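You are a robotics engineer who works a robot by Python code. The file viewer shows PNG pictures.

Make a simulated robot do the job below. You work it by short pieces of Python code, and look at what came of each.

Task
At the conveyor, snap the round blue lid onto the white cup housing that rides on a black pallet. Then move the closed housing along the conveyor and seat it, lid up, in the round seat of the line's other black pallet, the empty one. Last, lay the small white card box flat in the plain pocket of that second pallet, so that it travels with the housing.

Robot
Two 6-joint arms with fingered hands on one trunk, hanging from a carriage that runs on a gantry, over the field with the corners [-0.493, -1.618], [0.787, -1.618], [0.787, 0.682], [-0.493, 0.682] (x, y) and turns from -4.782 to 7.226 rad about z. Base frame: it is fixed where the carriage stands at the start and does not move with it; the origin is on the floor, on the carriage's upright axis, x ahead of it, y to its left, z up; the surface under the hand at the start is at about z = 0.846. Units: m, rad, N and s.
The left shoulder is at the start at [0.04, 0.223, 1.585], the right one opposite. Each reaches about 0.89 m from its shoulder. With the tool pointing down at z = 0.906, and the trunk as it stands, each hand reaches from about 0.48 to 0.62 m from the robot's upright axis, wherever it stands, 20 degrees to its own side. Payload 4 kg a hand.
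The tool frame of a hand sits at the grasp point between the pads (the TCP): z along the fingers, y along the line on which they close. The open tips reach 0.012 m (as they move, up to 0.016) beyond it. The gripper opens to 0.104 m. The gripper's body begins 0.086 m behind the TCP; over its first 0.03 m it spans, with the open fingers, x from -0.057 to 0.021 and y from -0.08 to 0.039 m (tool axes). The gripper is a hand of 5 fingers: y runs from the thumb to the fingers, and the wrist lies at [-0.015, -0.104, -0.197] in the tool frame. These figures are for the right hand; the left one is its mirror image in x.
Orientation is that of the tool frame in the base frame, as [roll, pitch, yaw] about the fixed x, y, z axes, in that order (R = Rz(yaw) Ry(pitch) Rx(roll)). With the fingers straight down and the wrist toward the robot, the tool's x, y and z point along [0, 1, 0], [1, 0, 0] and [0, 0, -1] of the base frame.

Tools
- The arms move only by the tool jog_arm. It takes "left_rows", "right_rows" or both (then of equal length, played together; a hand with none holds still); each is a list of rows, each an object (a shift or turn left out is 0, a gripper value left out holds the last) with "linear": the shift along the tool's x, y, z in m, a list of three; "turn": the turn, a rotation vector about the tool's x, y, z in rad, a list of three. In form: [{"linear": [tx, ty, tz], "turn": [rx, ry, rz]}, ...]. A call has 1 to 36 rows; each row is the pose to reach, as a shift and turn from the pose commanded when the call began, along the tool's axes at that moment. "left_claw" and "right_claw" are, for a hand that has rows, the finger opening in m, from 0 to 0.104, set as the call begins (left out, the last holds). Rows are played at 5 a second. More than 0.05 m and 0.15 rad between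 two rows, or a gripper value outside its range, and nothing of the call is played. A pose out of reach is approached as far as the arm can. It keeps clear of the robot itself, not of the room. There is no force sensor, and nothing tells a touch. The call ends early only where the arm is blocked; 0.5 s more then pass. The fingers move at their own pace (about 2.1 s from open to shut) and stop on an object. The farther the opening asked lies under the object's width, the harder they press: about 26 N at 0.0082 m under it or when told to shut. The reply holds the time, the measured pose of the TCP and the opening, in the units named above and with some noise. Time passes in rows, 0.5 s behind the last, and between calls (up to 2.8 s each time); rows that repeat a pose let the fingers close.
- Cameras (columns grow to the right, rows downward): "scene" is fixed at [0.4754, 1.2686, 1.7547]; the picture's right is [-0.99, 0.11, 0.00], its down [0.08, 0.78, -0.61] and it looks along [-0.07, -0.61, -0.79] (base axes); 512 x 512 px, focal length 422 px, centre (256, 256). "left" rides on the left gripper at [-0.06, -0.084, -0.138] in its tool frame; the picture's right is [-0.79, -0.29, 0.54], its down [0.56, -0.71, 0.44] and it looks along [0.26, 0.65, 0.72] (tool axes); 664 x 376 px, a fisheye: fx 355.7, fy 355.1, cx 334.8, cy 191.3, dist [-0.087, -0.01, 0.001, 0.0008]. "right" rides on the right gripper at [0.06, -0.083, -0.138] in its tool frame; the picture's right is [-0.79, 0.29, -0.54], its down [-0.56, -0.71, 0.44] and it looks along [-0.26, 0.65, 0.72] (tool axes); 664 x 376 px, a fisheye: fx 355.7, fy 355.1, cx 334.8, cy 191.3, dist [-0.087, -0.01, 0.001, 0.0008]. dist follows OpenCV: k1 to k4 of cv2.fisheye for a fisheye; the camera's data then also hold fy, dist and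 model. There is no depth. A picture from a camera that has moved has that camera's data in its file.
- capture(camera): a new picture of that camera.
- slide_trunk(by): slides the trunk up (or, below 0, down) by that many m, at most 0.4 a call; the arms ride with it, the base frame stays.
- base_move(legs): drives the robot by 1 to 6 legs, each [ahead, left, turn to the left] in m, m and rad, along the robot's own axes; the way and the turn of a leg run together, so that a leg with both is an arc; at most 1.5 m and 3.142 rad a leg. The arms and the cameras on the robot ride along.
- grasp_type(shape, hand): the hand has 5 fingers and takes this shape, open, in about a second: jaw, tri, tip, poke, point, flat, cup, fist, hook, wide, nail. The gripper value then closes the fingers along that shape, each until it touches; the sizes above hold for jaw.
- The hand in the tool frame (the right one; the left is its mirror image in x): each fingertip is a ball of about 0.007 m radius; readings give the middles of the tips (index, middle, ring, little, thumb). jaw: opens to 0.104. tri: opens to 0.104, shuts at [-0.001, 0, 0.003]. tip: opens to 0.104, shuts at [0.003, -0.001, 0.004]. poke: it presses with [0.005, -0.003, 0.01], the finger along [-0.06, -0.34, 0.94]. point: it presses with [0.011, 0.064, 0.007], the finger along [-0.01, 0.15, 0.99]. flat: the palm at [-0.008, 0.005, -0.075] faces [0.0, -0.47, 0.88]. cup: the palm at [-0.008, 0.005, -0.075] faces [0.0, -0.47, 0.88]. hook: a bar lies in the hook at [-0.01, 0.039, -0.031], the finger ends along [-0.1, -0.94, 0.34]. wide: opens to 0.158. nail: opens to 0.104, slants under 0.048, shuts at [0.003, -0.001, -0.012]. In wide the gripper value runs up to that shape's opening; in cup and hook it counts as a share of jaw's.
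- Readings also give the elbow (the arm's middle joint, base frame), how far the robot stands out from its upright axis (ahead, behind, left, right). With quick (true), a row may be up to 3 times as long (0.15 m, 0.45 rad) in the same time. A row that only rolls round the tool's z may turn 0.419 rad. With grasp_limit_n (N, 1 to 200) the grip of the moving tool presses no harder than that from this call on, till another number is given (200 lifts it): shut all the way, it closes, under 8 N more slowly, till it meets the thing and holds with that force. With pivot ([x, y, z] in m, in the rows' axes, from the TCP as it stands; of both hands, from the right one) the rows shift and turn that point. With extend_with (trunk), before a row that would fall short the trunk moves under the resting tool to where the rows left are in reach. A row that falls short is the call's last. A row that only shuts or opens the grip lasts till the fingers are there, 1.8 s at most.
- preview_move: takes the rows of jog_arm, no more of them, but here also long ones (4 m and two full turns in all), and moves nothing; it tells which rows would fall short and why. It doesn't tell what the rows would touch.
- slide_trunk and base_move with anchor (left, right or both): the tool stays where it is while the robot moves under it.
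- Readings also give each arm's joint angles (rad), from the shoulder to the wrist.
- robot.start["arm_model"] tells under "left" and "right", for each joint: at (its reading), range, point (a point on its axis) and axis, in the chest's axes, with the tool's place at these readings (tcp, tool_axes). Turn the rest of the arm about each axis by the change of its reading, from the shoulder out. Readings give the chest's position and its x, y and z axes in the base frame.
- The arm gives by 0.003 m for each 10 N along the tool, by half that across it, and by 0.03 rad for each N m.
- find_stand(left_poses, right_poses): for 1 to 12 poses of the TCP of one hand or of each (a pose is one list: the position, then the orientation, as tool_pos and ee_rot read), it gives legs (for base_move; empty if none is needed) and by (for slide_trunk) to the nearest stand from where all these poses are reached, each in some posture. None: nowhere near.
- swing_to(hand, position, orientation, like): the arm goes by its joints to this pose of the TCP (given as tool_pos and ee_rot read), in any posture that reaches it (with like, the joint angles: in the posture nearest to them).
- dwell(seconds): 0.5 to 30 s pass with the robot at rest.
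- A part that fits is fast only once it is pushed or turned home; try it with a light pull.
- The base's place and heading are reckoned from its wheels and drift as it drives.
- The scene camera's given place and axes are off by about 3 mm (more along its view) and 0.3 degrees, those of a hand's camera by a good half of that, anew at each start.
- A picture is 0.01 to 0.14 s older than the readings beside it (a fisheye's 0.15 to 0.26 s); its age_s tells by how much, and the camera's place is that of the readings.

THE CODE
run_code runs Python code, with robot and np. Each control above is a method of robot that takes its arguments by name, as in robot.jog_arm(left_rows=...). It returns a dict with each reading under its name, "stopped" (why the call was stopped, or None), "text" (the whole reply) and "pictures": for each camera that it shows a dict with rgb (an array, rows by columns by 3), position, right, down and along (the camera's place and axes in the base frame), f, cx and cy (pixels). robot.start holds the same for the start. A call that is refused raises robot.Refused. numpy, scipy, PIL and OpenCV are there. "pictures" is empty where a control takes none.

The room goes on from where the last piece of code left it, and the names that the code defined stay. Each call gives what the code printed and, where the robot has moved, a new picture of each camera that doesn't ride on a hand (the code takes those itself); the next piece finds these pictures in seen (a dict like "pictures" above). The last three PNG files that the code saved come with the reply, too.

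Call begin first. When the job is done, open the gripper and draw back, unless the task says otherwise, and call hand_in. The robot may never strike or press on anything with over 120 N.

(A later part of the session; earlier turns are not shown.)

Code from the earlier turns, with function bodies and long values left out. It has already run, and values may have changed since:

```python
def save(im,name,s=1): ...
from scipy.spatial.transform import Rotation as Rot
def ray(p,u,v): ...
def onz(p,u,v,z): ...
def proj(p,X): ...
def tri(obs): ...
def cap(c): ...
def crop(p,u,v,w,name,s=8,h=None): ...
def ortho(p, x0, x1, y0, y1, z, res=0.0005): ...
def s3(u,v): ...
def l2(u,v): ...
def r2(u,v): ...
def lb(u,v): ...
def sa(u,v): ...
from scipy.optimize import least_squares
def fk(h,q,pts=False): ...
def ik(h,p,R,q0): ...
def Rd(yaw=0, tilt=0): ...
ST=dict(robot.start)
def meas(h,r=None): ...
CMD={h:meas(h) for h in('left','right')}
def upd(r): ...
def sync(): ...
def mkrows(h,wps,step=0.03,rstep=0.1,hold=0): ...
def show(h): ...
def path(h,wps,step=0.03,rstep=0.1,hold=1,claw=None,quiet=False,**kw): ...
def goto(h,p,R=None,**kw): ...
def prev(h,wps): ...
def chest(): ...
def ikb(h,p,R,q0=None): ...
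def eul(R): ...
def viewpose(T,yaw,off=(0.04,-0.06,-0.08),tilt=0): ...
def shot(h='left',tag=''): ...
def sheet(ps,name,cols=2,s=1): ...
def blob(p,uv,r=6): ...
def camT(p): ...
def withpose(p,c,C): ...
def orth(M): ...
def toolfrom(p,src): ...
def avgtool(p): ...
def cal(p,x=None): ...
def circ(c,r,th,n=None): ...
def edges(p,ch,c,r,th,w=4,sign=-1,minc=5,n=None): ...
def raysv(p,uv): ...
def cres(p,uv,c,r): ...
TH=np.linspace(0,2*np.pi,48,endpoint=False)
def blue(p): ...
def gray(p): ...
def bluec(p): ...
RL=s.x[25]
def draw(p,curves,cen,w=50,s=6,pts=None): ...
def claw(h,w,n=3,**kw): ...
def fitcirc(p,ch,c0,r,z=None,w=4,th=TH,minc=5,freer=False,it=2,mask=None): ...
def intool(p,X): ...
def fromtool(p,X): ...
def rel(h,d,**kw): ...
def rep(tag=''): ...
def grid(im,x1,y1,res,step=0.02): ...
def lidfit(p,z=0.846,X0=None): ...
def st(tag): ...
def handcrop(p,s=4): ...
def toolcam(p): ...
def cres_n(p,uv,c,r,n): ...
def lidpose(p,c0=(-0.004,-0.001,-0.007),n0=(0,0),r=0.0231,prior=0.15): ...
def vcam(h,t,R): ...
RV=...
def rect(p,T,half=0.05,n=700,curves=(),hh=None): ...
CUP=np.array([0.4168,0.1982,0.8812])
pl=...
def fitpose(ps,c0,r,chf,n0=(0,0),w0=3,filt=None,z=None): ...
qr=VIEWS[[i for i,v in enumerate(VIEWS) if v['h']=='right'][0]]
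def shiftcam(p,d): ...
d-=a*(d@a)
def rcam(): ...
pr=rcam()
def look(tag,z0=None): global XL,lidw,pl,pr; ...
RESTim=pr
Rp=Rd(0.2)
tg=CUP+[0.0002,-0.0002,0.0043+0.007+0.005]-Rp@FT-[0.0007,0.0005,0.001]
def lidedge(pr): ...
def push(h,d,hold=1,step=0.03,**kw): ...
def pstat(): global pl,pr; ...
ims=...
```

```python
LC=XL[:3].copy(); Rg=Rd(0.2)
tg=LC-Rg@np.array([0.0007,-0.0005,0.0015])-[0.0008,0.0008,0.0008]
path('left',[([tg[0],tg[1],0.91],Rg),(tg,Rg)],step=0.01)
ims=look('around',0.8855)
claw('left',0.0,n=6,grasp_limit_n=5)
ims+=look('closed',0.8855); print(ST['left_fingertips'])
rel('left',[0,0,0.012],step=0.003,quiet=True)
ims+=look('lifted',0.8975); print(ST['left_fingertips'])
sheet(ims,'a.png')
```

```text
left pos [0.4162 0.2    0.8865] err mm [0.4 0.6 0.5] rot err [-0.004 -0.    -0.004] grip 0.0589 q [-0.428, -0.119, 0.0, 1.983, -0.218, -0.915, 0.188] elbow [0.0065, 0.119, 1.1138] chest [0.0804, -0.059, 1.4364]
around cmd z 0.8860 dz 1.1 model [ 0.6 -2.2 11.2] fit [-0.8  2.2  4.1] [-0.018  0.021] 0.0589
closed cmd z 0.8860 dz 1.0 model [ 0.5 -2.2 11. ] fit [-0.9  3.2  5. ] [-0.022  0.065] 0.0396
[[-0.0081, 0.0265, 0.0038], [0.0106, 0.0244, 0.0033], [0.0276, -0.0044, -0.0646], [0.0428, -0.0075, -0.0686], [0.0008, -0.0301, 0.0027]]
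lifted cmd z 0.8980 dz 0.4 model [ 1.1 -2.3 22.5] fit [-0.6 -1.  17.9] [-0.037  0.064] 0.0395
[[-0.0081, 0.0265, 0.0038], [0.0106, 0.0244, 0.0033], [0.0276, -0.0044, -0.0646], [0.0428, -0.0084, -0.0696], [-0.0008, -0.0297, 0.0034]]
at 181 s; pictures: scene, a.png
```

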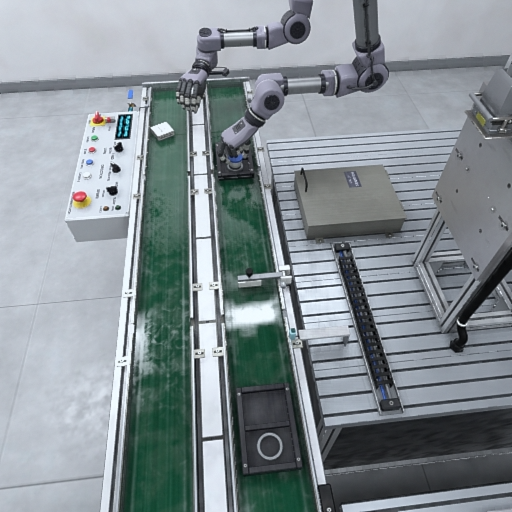

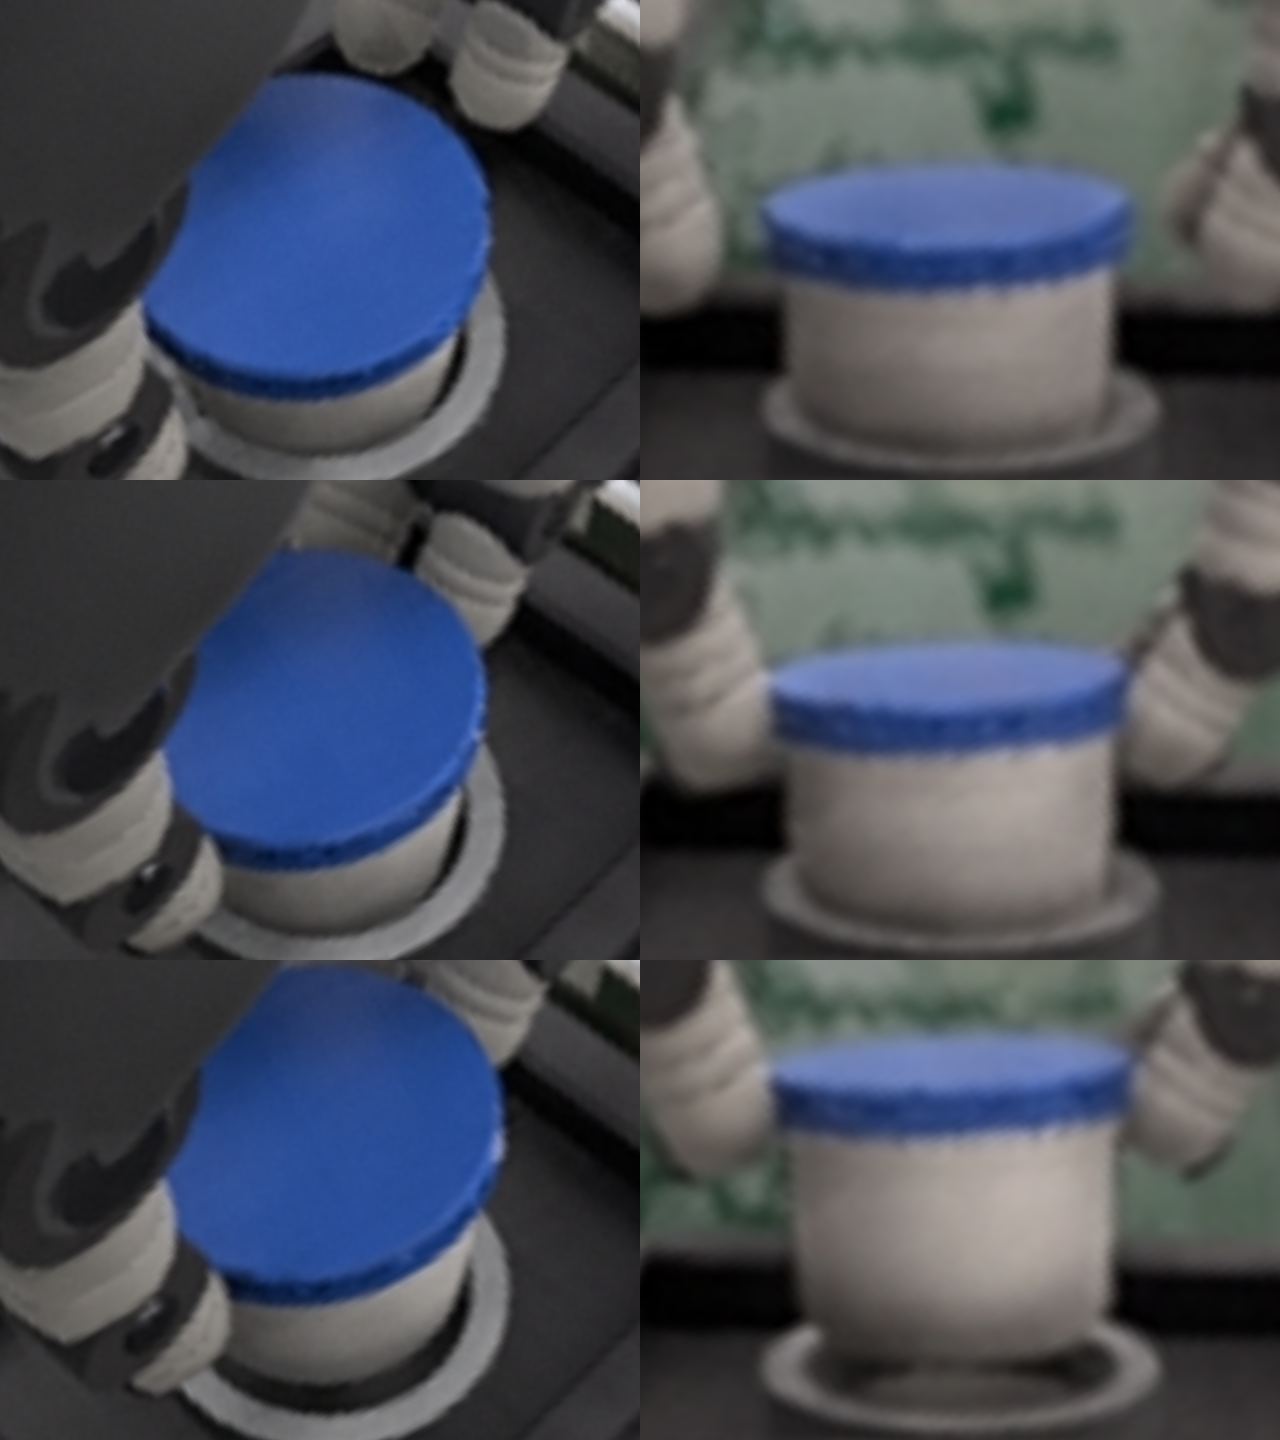

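```python
rel('left',[0.0005,0.0,-0.012],step=0.003,quiet=True)
claw('left',0.056,n=4)
rel('left',[0,0,0.005],quiet=True)
ims=look('around',0.8855)
print('lid in tool',intool(pl,XL[:3]))
e=intool(pl,XL[:3])-np.array([0.0007,-0.001,0]); rel('left',Rg@np.array([e[0],e[1],0]),quiet=True)
claw('left',0.0,n=6,grasp_limit_n=4)
ims+=look('closed',0.8855); print(ST['left_fingertips'],ST['left_grip_width'])
rel('left',[0,0,0.006],step=0.002,quiet=True)
ims+=look('lifted',0.8915); print(ST['left_fingertips'],ST['left_grip_width'])
sheet(ims,'a.png'); save(rect(pr,CUP,0.05,1100,hh=0.035),'b.png')
```

```text
around cmd z 0.8910 dz 0.2 model [ 1.3 -2.3 15.2] fit [-0.4  2.   4.2] [-0.009  0.023] 0.056
lid in tool [-0.0006 -0.0008  0.0059]
closed cmd z 0.8910 dz 0.8 model [ 2.1 -2.8 15.8] fit [-0.9  0.4  4.8] [-0.02   0.023] 0.041
[[-0.0077, 0.0254, 0.004], [0.0096, 0.0262, 0.0033], [0.0273, -0.0055, -0.0621], [0.0418, -0.0094, -0.0668], [-0.0006, -0.0301, 0.0034]] 0.041
lifted cmd z 0.8970 dz 0.9 model [ 1.6 -2.9 21.9] fit [0.  3.1 9.6] [-0.032  0.031] 0.0413
[[-0.0077, 0.0254, 0.004], [0.0096, 0.0262, 0.0033], [0.0273, -0.0055, -0.0621], [0.0418, -0.0094, -0.0668], [-0.0006, -0.0301, 0.0034]] 0.0413
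at 191 s; pictures: scene, a.png, b.png
```

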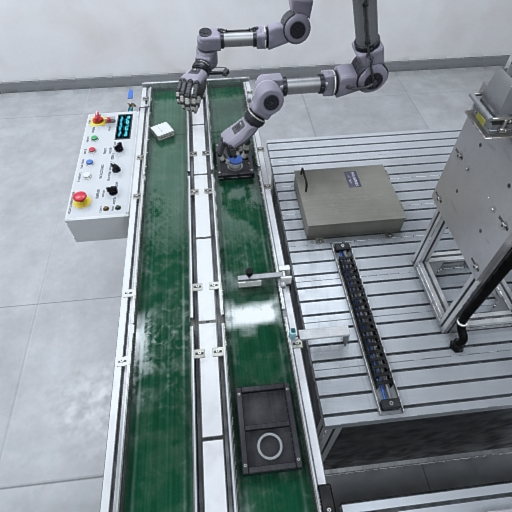

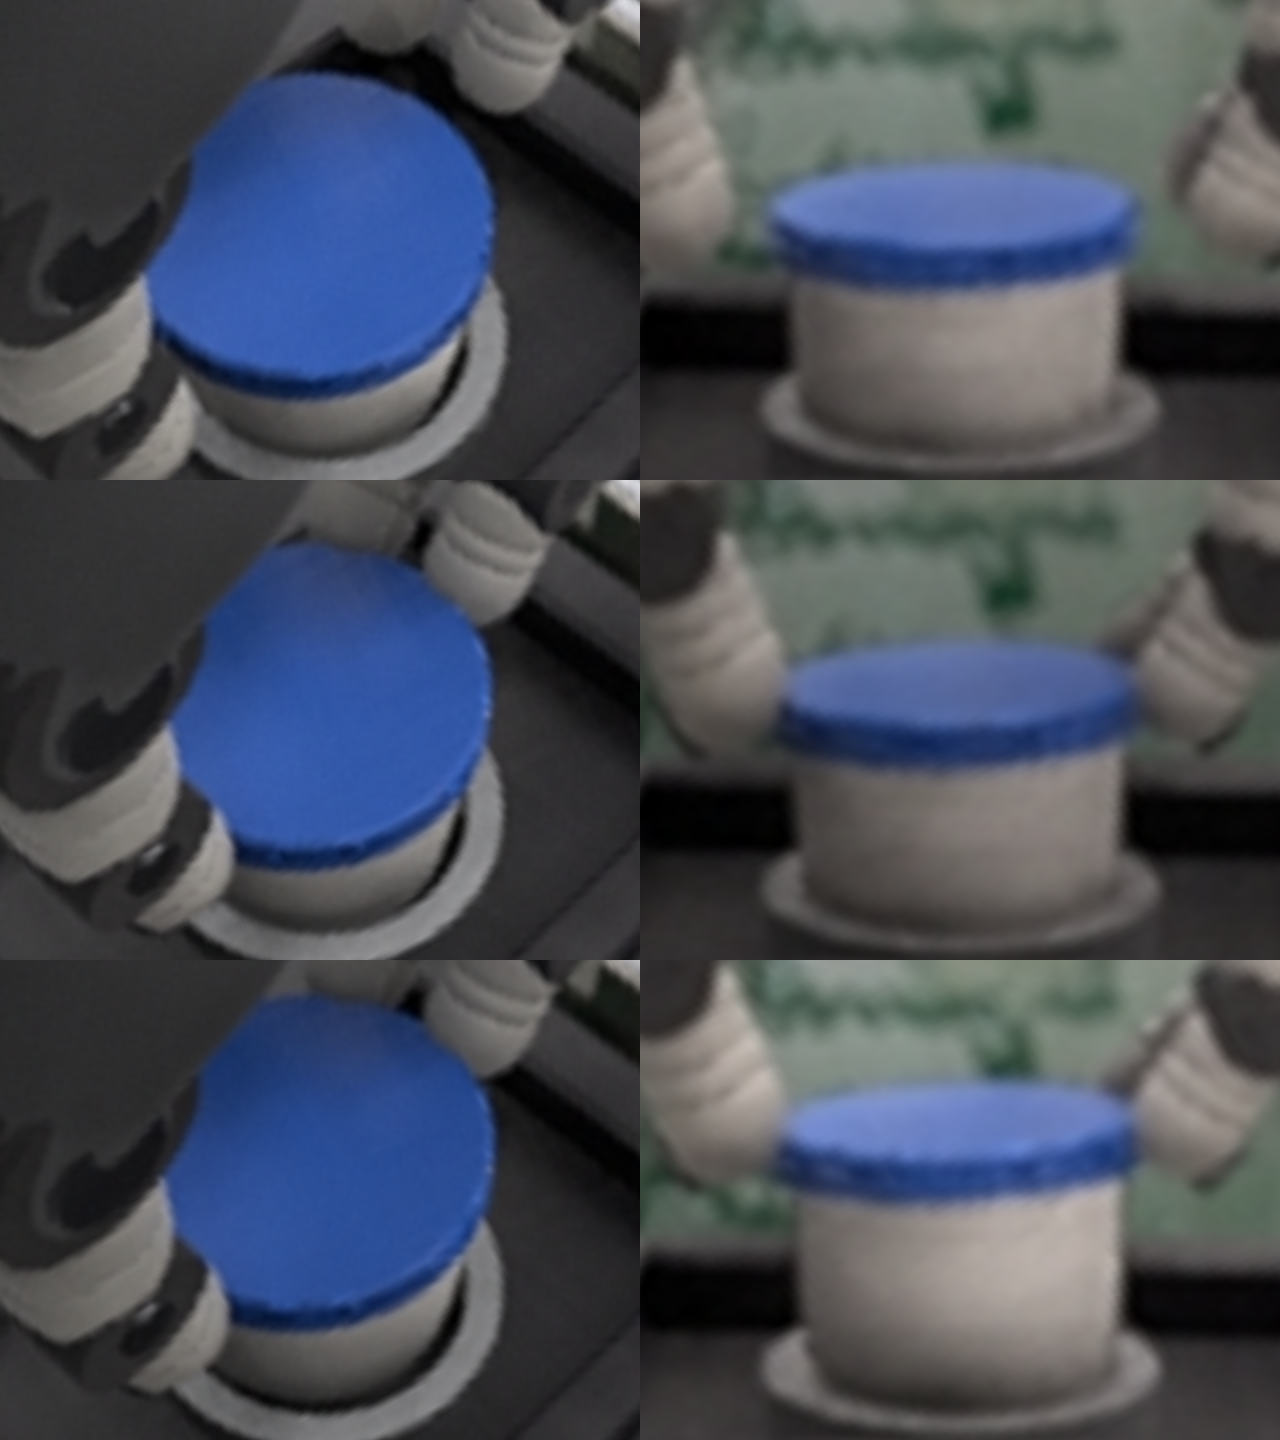

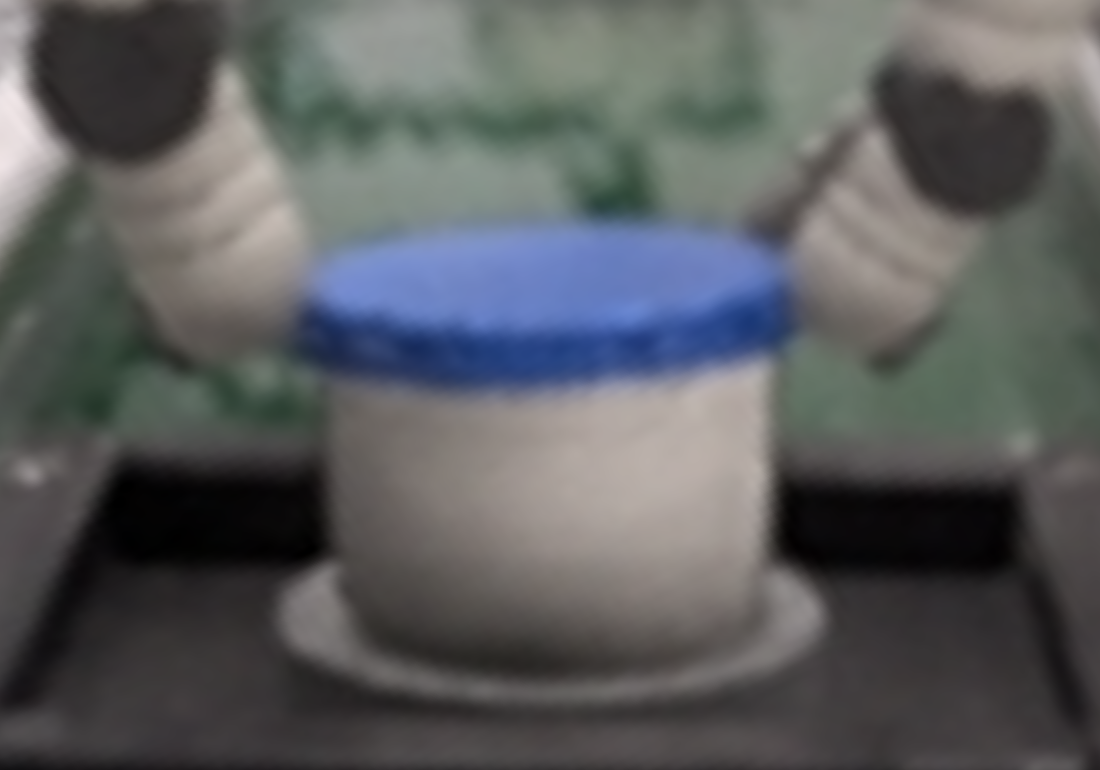

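```python
rel('left',[0.0,0.0,-0.0058],step=0.002,quiet=True)
claw('left',0.057,n=4)
ims=look('released',0.8855)
e=intool(pl,XL[:3])-np.array([0.0007,-0.001,0]); print(e)
rel('left',Rg@np.array([e[0],e[1],0]),quiet=True)
rel('left',[0,0,0.8755-CMD['left'][0][2]],step=0.005,quiet=True)
ims+=look('around',0.8855); print(intool(pl,XL[:3]))
sheet(ims,'a.png'); save(rect(pr,CUP,0.06,1100,hh=0.04),'b.png')
```

```text
released cmd z 0.8912 dz 0.9 model [ 1.7 -4.3 16.1] fit [-0.   1.2  4.2] [-0.014  0.023] 0.0561
[-0.0001  0.0004  0.0067]
around cmd z 0.8755 dz 1.5 model [ 1.7 -2.8  1. ] fit [0.  0.4 4.3] [-0.012  0.022] 0.0561
[-0.0018 -0.0011 -0.0085]
at 196 s; pictures: scene, a.png, b.png
```

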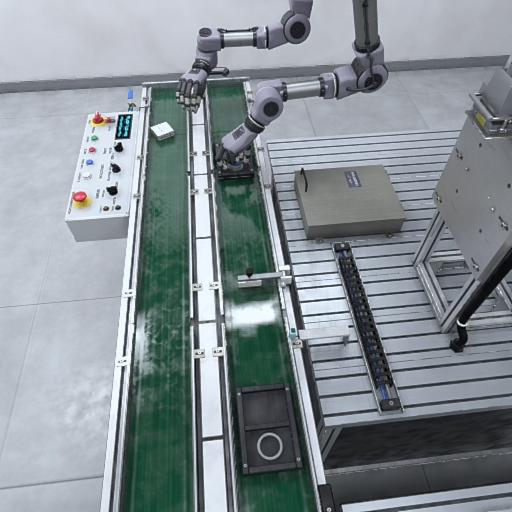

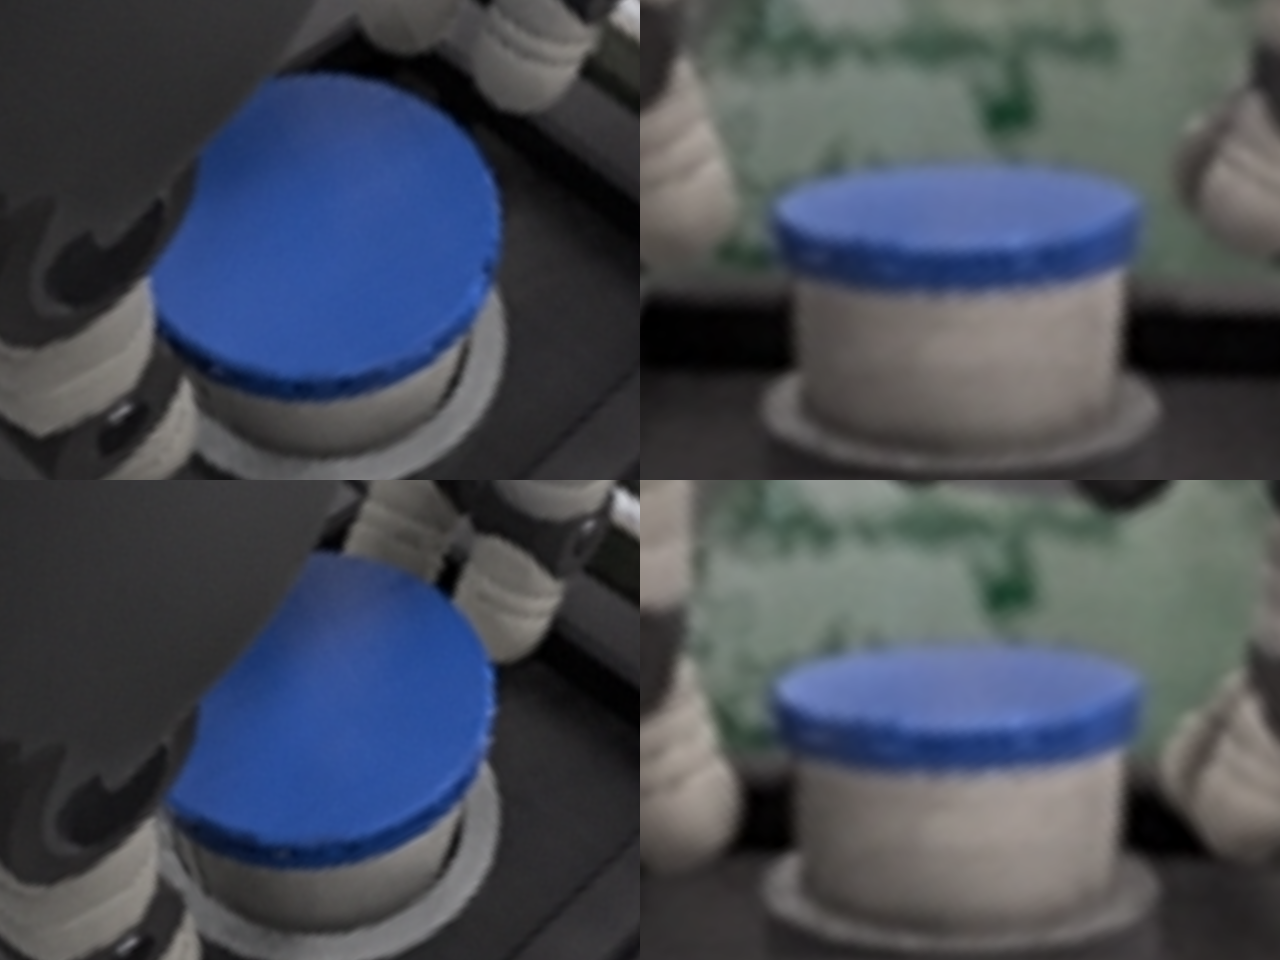

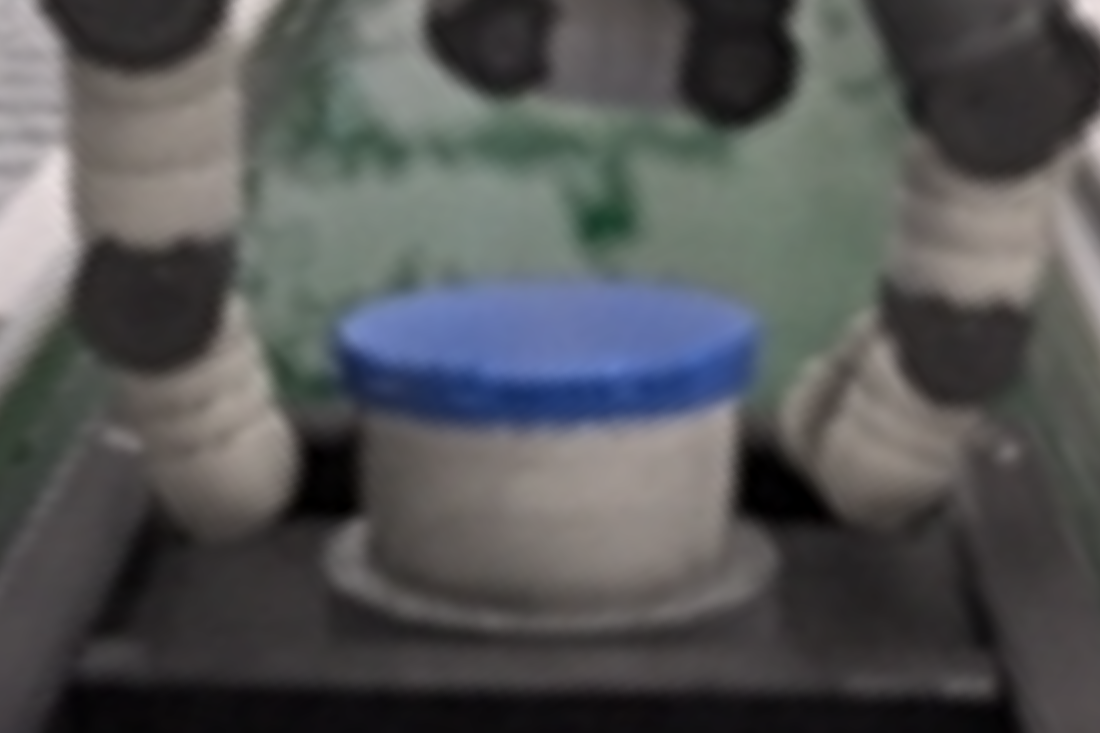

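```python
rel('left',Rg@np.array([-0.0018,0,0]),quiet=True)
claw('left',0.0,n=7,grasp_limit_n=7)
ims=look('closed',0.8855); print(ST['left_fingertips'],ST['left_grip_width'],intool(pl,XL[:3])); G0=pl; GCMD=CMD['left']
rel('left',[0,0,0.015],step=0.003,quiet=True)
pl=cal(shot()); pr=rcam(); x,m,E=fitpose([pl,pr],XL[:3]+[0,0,0.015],RL,blue); print(x,intool(pl,x[:3]),ST['left_grip_width']); G1=pl; LIDT=intool(pl,x[:3])
ims+=[rect(q,CUP,0.04,640,hh=0.03) for q in (pl,pr)]
rel('left',[0,0,0.02],step=0.005,quiet=True)
pl=cal(shot()); pr=rcam(); x,m,E=fitpose([pl,pr],XL[:3]+[0,0,0.035],RL,blue); print(x,intool(pl,x[:3]),ST['left_grip_width']); G2=pl
sheet(ims,'a.png'); sheet([rect(q,CUP+[0,0,0.005],0.06,700) for q in (pl,pr)],'b.png')
```

```text
closed cmd z 0.8755 dz 0.7 model [ 2.3 -5.3  0.2] fit [ 0.6 -0.1  5.4] [0.01 0.04] 0.0336
[[-0.0074, 0.023, 0.004], [0.0104, 0.023, 0.0043], [0.0268, -0.0042, -0.066], [0.0427, -0.0073, -0.071], [0.0, -0.0243, 0.0022]] 0.0336 [ 0.0001 -0.0007 -0.0104]
[0.4191 0.1975 0.9009 0.0337 0.0368] [-0.0002  0.0008 -0.0104] 0.0336
[0.4165 0.1982 0.9213 0.0482 0.0587] [ 0.0007 -0.0016 -0.0098] 0.0336
at 204 s; pictures: scene, a.png, b.png
```

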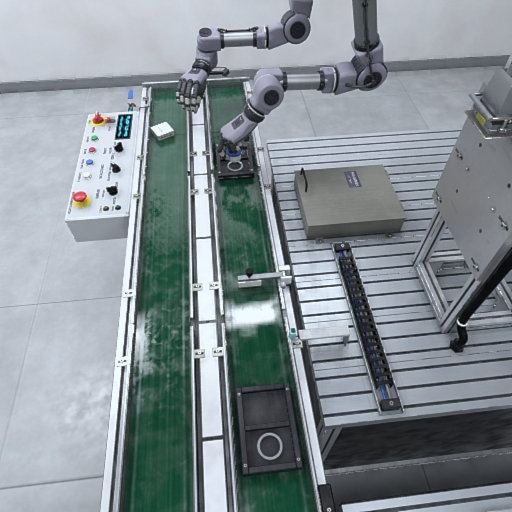

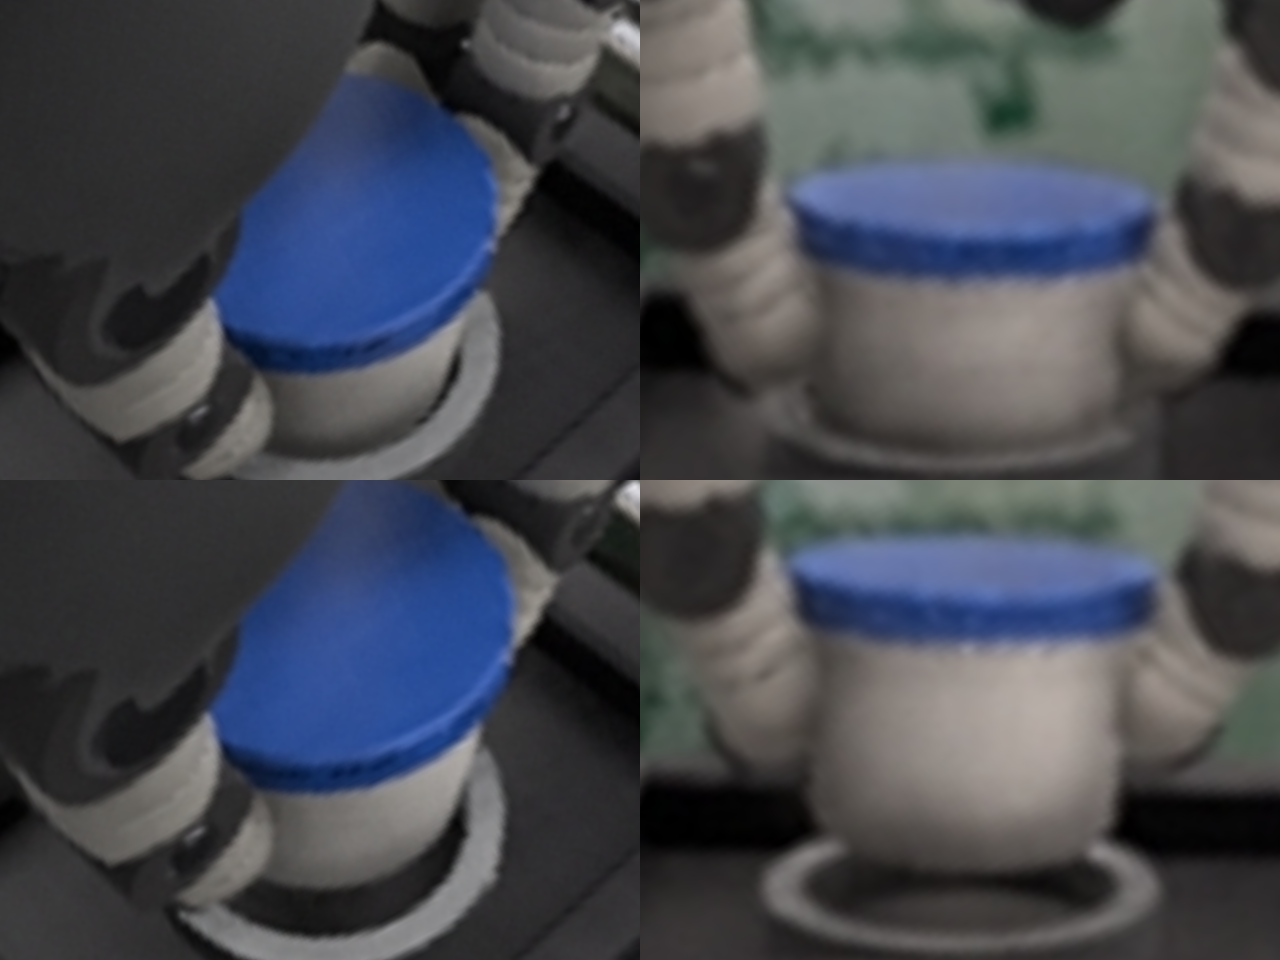

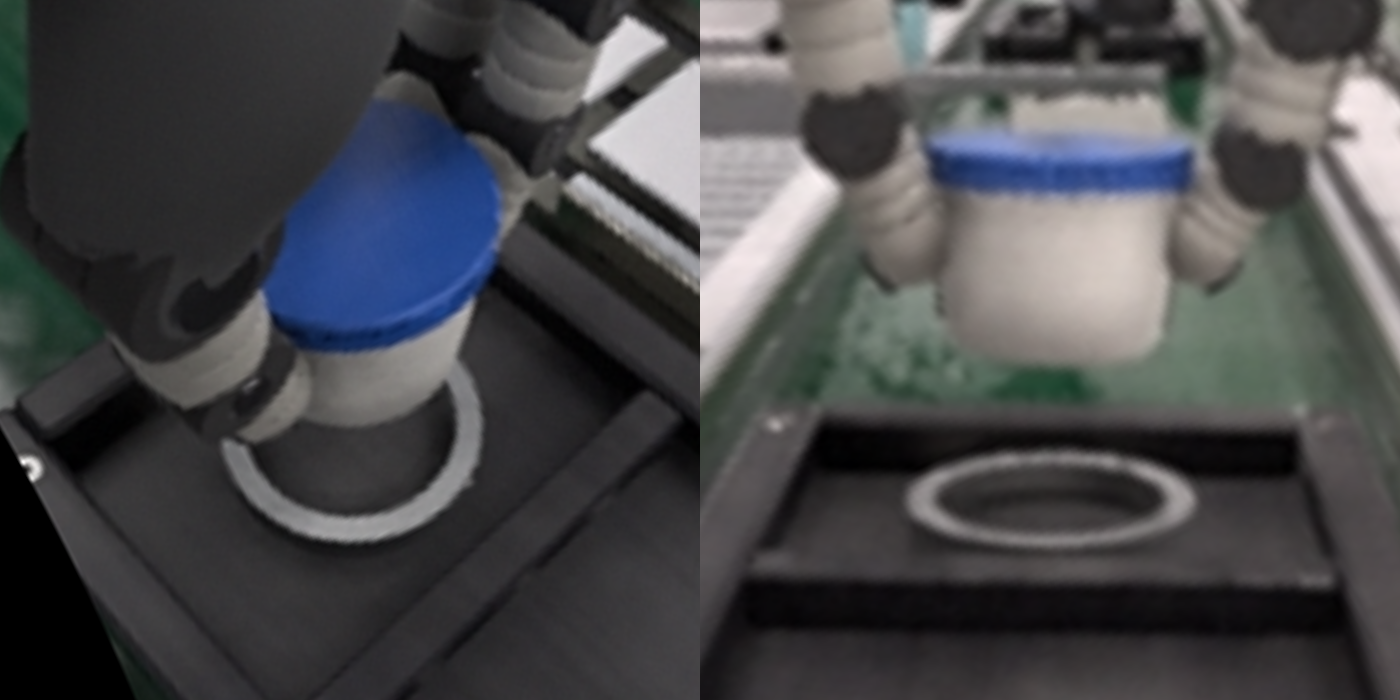

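```python
def ringfit(ps,c0,ro=0.0255,ri=0.0212,z=None,fixr=False,w0=4):
    x=np.r_[c0,ro,ri]
    for k in range(3):
        w=w0 if k==0 else 2
        Eo=[edges(p,gray(p),x[:3],x[3],TH,w=w,minc=6) for p in ps]; Ei=[edges(p,gray(p),x[:3],x[4],TH,w=w,sign=1,minc=6) for p in ps]
        def f(y):
            out=[]
            for p,eo,ei in zip(ps,Eo,Ei):
                if len(eo): out+=list(cres(p,eo,y[:3],y[3])*1000)
                if len(ei): out+=list(cres(p,ei,y[:3],y[4])*1000)
            return np.r_[out,0 if z is None else (y[2]-z)*2e4,(y[3]-ro)*(2e4 if fixr else 0),(y[4]-ri)*(2e4 if fixr else 0)]
        s=least_squares(f,x,loss='soft_l1' if k==0 else 'cauchy',f_scale=0.25,x_scale=1e-3); x=s.x
    return x,np.median(np.abs(s.fun))
rel('left',[0,0,0.01],quiet=True)
base=CMD['left'][0].copy(); REF=[]
for o in ([0.03,-0.0,0],[0.04,-0.05,0.0]):
    goto('left',base+Rg@np.array(o),quiet=True,step=0.02); REF.append(cal(shot()))
x,m=ringfit(REF,[0.4168,0.1985,0.859]); print(x,m)
for q in REF+[G2]: print(ringfit([q],x[:3],x[3],x[4],fixr=True))
RING1=x.copy()
sheet([draw(q,[circ(x[:3],x[3],TH),circ(x[:3],x[4],TH)],x[:3],60,5) for q in REF+[G2]],'a.png',3)
goto('left',[0.45,0.30,1.0],Rd(0.0),step=0.02,rstep=0.05)
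path('right',[([0.53,-0.10,0.99],RV[1]),([0.52,-0.25,1.05],Rd(0.7,0.4)),([0.48,-0.33,1.06],Rd(0.0,0.0))])
```

```text
[0.4159 0.1978 0.8633 0.0248 0.02  ] 0.16970139741736417
(array([0.4161, 0.1982, 0.8628, 0.0248, 0.02  ]), np.float64(0.07191470935512256))
(array([0.4158, 0.1975, 0.8635, 0.0248, 0.02  ]), np.float64(0.07221778245026719))
(array([0.4165, 0.1977, 0.8629, 0.0248, 0.02  ]), np.float64(0.07913352411718227))
left pos [0.4508 0.3015 1.0016] err mm [0.8 1.5 1.6] rot err [-0.001  0.004 -0.003] grip 0.0345 q [-0.41, 0.572, 0.0, 2.239, 0.302, -1.133, 0.377] elbow [0.0317, 0.352, 1.16] chest [0.0806, -0.0593, 1.4357]
right pos [ 0.4788 -0.3299  1.0603] err mm [-1.2  0.1  0.3] rot err [0.006 0.002 0.003] grip 0.0199 q [-0.11, 0.005, 0.0, 2.347, 0.01, -1.592, 0.002] elbow [0.111, -0.2861, 1.0881] chest [0.0807, -0.0591, 1.4357]
at 214 s; pictures: scene, a.png
```

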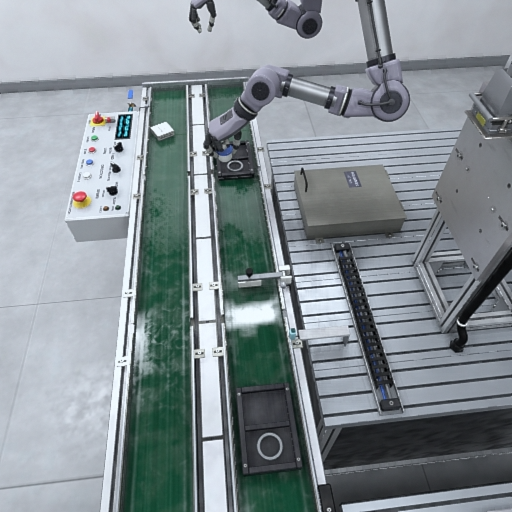

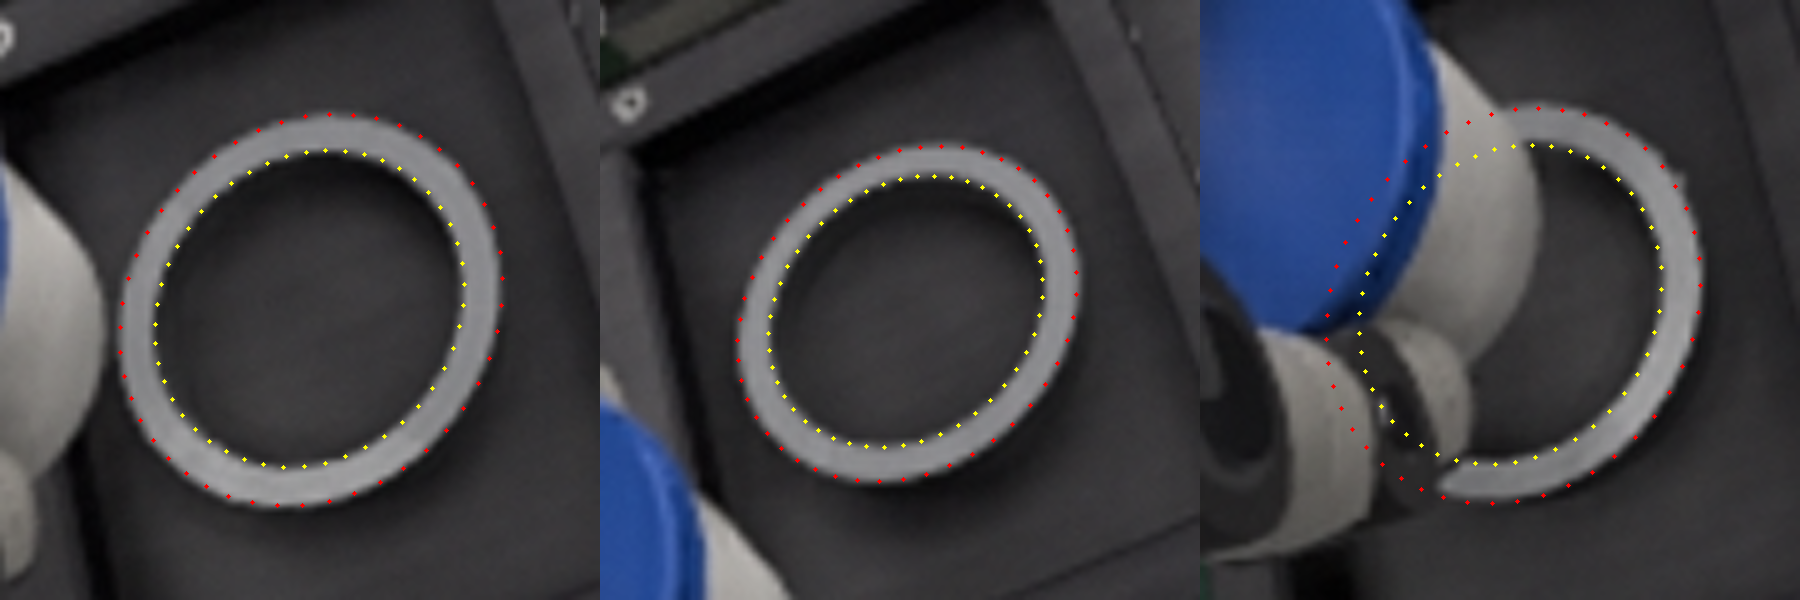

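```python
goto('left',[0.45,0.30,1.0],Rd(0.9),step=0.02,rstep=0.08)
goto('right',[0.52,-0.30,1.10],Rd(1.2,0.9))
a=cal(shot()); b=shot('right')
save(a['rgb'],'a.png',2); save(b['rgb'],'b.png',2)
save(rect(b,[0.4,1.05,1.2],1.0,1200,hh=0.7),'c.png')
```

```text
left pos [0.4512 0.3    1.0008] err mm [1.2 0.  0.8] rot err [-0.003  0.006 -0.005] grip 0.0339 q [-0.192, 0.051, 0.0, 2.112, -0.447, -1.506, 0.852] elbow [0.0822, 0.179, 1.0927] chest [0.0807, -0.0591, 1.4357]
right pos [ 0.5195 -0.2998  1.1016] err mm [-0.5  0.2  1.6] rot err [0.005 0.    0.002] grip 0.0199 q [-0.049, 0.799, 0.0, 1.773, 2.299, -1.063, -1.45] elbow [0.1378, -0.5324, 1.1928] chest [0.0806, -0.0592, 1.4357]
at 222 s; pictures: scene, a.png, b.png, c.png
```

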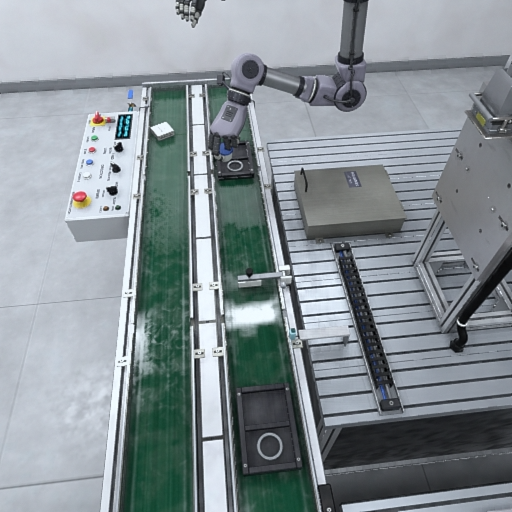

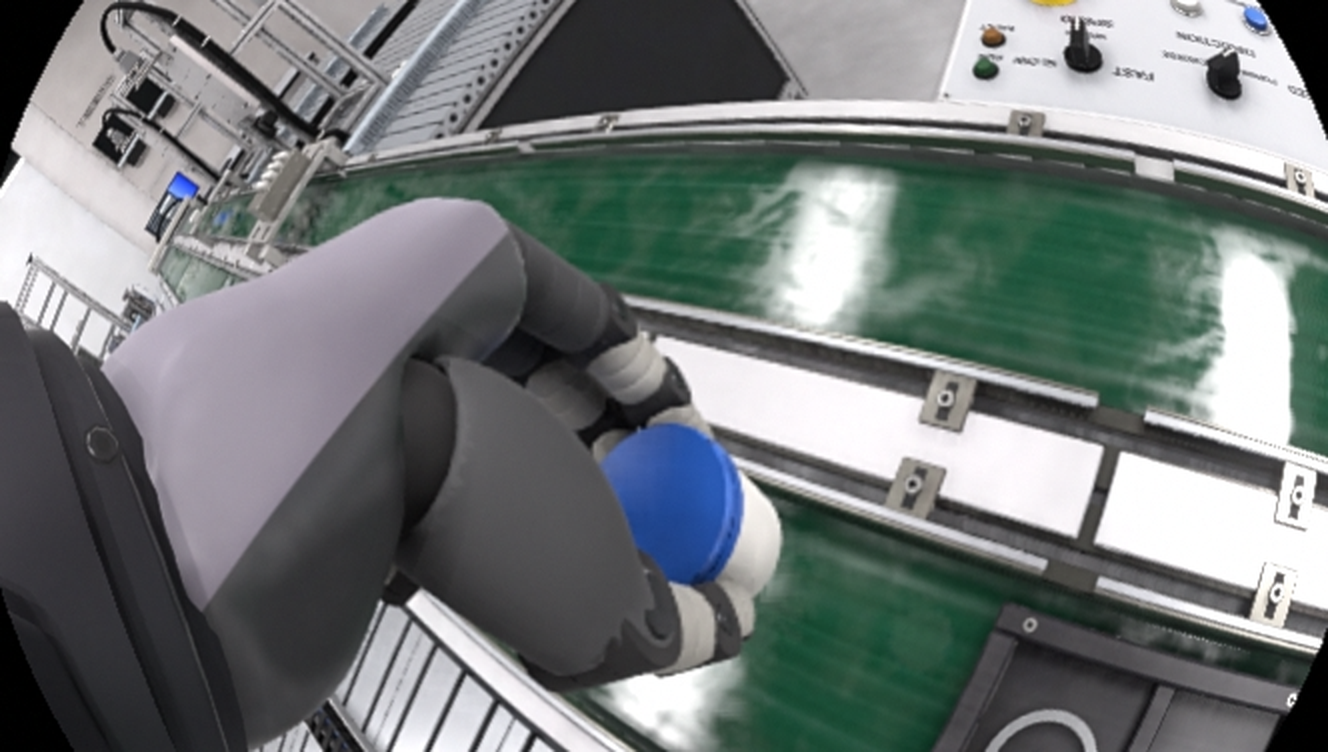

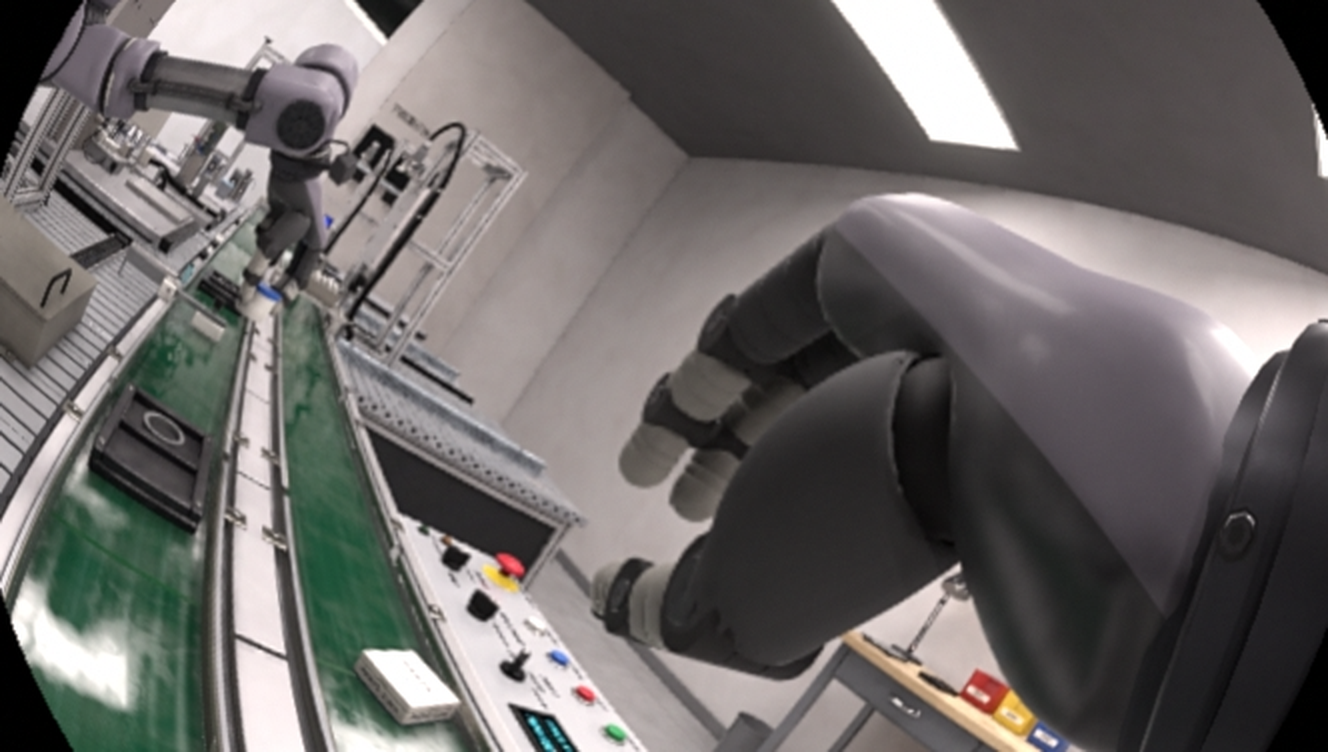

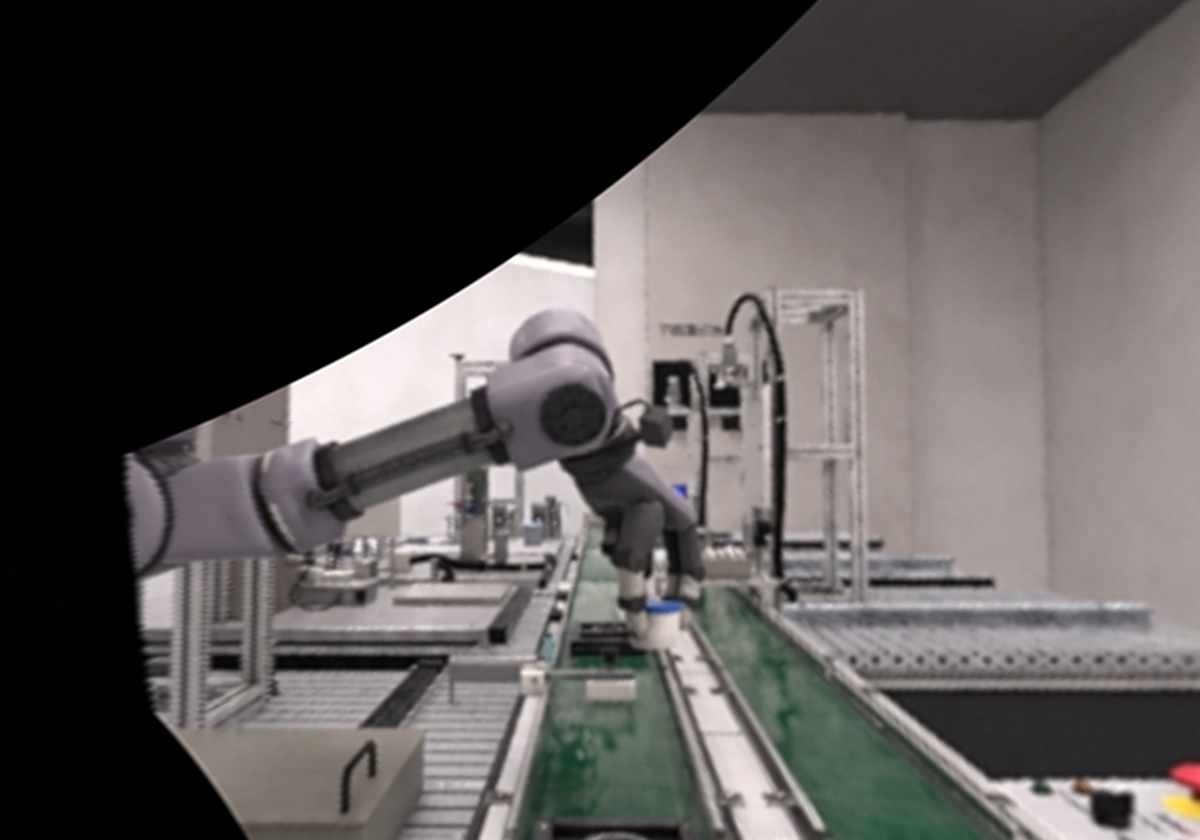

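```python
goto('right',[0.50,-0.33,1.08],Rd(0.0,0.0),quiet=True); show('right')
goto('left',[0.52,0.26,1.0],Rd(0.0),step=0.02,rstep=0.08)
def stand(h,b,p,R,q0,cz=1.436):
    Aa=Rot.from_euler('z',b[2]).as_matrix(); c=np.array([b[0],b[1],cz])
    q,e,m,sv=ik(h,Aa.T@(np.array(p)-c),Aa.T@R,q0); return q,e,m,sv,c+Aa@fk(h,q,True)[2][3]
for b in [(0.33,0.5,0.8),(0.40,0.52,1.0),(0.45,0.52,1.0),(0.45,0.5,1.2),(0.5,0.52,1.2),(0.55,0.52,1.3),(0.55,0.52,1.57),(0.62,0.54,1.57)]:
    s=str(b)
    for p,R in (([0.415,1.05,0.876],Rd(0.3)),([0.415,0.975,0.865],Rd(0)),([0.415,0.975,1.0],Rd(0))):
        q,e,m,sv,el=stand('left',b,p,R,[0,0.6,0,1.8,0.9,-1.2,-0.7]); s+=' | %.3f q1 %.2f m%.2f sv%.2f el %s'%(e,q[1],m,sv,el.round(2))
    print(s)
```

```text
right pos [ 0.4998 -0.3306  1.0811] err mm [-0.2 -0.6  1.1] rot err [ 0.002  0.002 -0.004] grip 0.0199 q [-0.009, -0.007, 0.0, 2.323, -0.005, -1.67, 0.0] elbow [0.1474, -0.2794, 1.093] chest [0.0806, -0.0593, 1.4357]
left pos [0.5216 0.2623 1.    ] err mm [1.6 2.3 0. ] rot err [-0.002  0.004 -0.006] grip 0.033 q [-0.099, 0.239, 0.0, 2.086, 0.185, -1.333, 0.117] elbow [0.1171, 0.2423, 1.099] chest [0.0806, -0.0591, 1.4357]
(0.33, 0.5, 0.8) | 0.000 q1 0.30 m0.71 sv0.12 el [0.14 0.77 1.11] | 0.000 q1 0.25 m0.65 sv0.12 el [0.13 0.73 1.1 ] | 0.000 q1 0.40 m0.35 sv0.09 el [0.09 0.77 1.12]
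(0.4, 0.52, 1.0) | 0.000 q1 0.21 m0.61 sv0.13 el [0.19 0.74 1.1 ] | 0.000 q1 0.17 m0.57 sv0.13 el [0.18 0.7  1.1 ] | 0.000 q1 0.28 m0.35 sv0.09 el [0.16 0.73 1.1 ]
(0.45, 0.52, 1.0) | 0.000 q1 0.35 m0.76 sv0.12 el [0.19 0.74 1.11] | 0.000 q1 0.33 m0.69 sv0.12 el [0.17 0.7  1.11] | 0.000 q1 0.56 m0.30 sv0.08 el [0.11 0.74 1.14]
(0.45, 0.5, 1.2) | 0.000 q1 0.11 m0.51 sv0.13 el [0.25 0.72 1.11] | 0.000 q1 0.09 m0.49 sv0.14 el [0.25 0.68 1.1 ] | 0.000 q1 0.14 m0.26 sv0.10 el [0.24 0.69 1.1 ]
(0.5, 0.52, 1.2) | 0.000 q1 0.23 m0.63 sv0.13 el [0.25 0.72 1.1 ] | 0.000 q1 0.22 m0.60 sv0.13 el [0.24 0.68 1.1 ] | 0.000 q1 0.35 m0.37 sv0.09 el [0.2  0.7  1.11]
(0.55, 0.52, 1.3) | 0.000 q1 0.24 m0.64 sv0.13 el [0.29 0.72 1.11] | 0.000 q1 0.24 m0.54 sv0.14 el [0.28 0.67 1.1 ] | 0.000 q1 0.37 m0.32 sv0.10 el [0.23 0.69 1.12]
(0.55, 0.52, 1.57) | 0.000 q1 -0.07 m0.33 sv0.11 el [0.35 0.72 1.13] | 0.000 q1 -0.08 m0.33 sv0.12 el [0.35 0.68 1.11] | 0.000 q1 -0.10 m0.04 sv0.12 el [0.36 0.68 1.12]
(0.62, 0.54, 1.57) | 0.000 q1 0.08 m0.48 sv0.11 el [0.37 0.72 1.12] | 0.000 q1 0.09 m0.37 sv0.13 el [0.37 0.68 1.11] | 0.000 q1 0.14 m0.07 sv0.11 el [0.35 0.68 1.11]
at 228 s; pictures: scene
```

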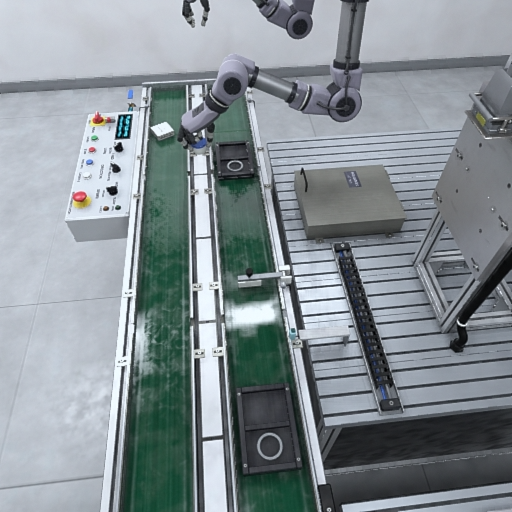

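```python
r=upd(robot.base_move(legs=[[0.39,0.57,0]])); sync(); print(r['stopped'],ST['robot x, y, heading'],ST['chest position'],ST['left_grip_width'])
r=upd(robot.base_move(legs=[[0,0,1.15]])); sync(); print(r['text'])
a=cal(shot()); save(a['rgb'],'a.png',2)
```

```text
None [0.4701, 0.5111, -0.001] [0.4694, 0.5094, 1.4355] 0.0315
time_s: 235.4
left_tool_pos: [0.3611, 1.0447, 1.001]
left_ee_rot: [-3.14, 0.003, 2.713]
left_grip_width: 0.0315
left_shape: tri
left_fingertips: [[-0.0084, 0.0222, 0.0046], [0.0104, 0.023, 0.0043], [0.0268, -0.0042, -0.066], [0.0427, -0.0073, -0.071], [-0.0001, -0.0244, 0.0028]]
left_joint angles: [-0.099, 0.239, 0.0, 2.086, 0.185, -1.333, 0.119]
left_elbow: [0.2075, 0.667, 1.1018]
right_tool_pos: [0.8894, 0.7799, 1.0805]
right_ee_rot: [-3.139, -0.001, 2.714]
right_grip_width: 0.0199
right_shape: jaw
right_fingertips: [[0.0069, 0.0171, 0.0042], [-0.0102, 0.0172, 0.0037], [-0.0259, 0.0178, 0.0003], [-0.0469, 0.0179, -0.0116], [0.0, -0.0177, 0.003]]
right_joint angles: [-0.009, -0.005, 0.0, 2.321, -0.005, -1.669, -0.002]
right_elbow: [0.6998, 0.4778, 1.0928]
trunk travel left (down, up): [-0.609, 0.191]
robot x, y, heading: [0.4733, 0.5112, 1.136]
stands out: [0.502, 0.094, 0.383, 0.332]
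chest position: [0.4697, 0.5096, 1.4355]
chest axes: [[0.4132, 0.9107, 0.0], [-0.9107, 0.4132, -0.0001], [-0.0001, 0.0, 1.0]]
at 236 s; pictures: scene, a.png
```

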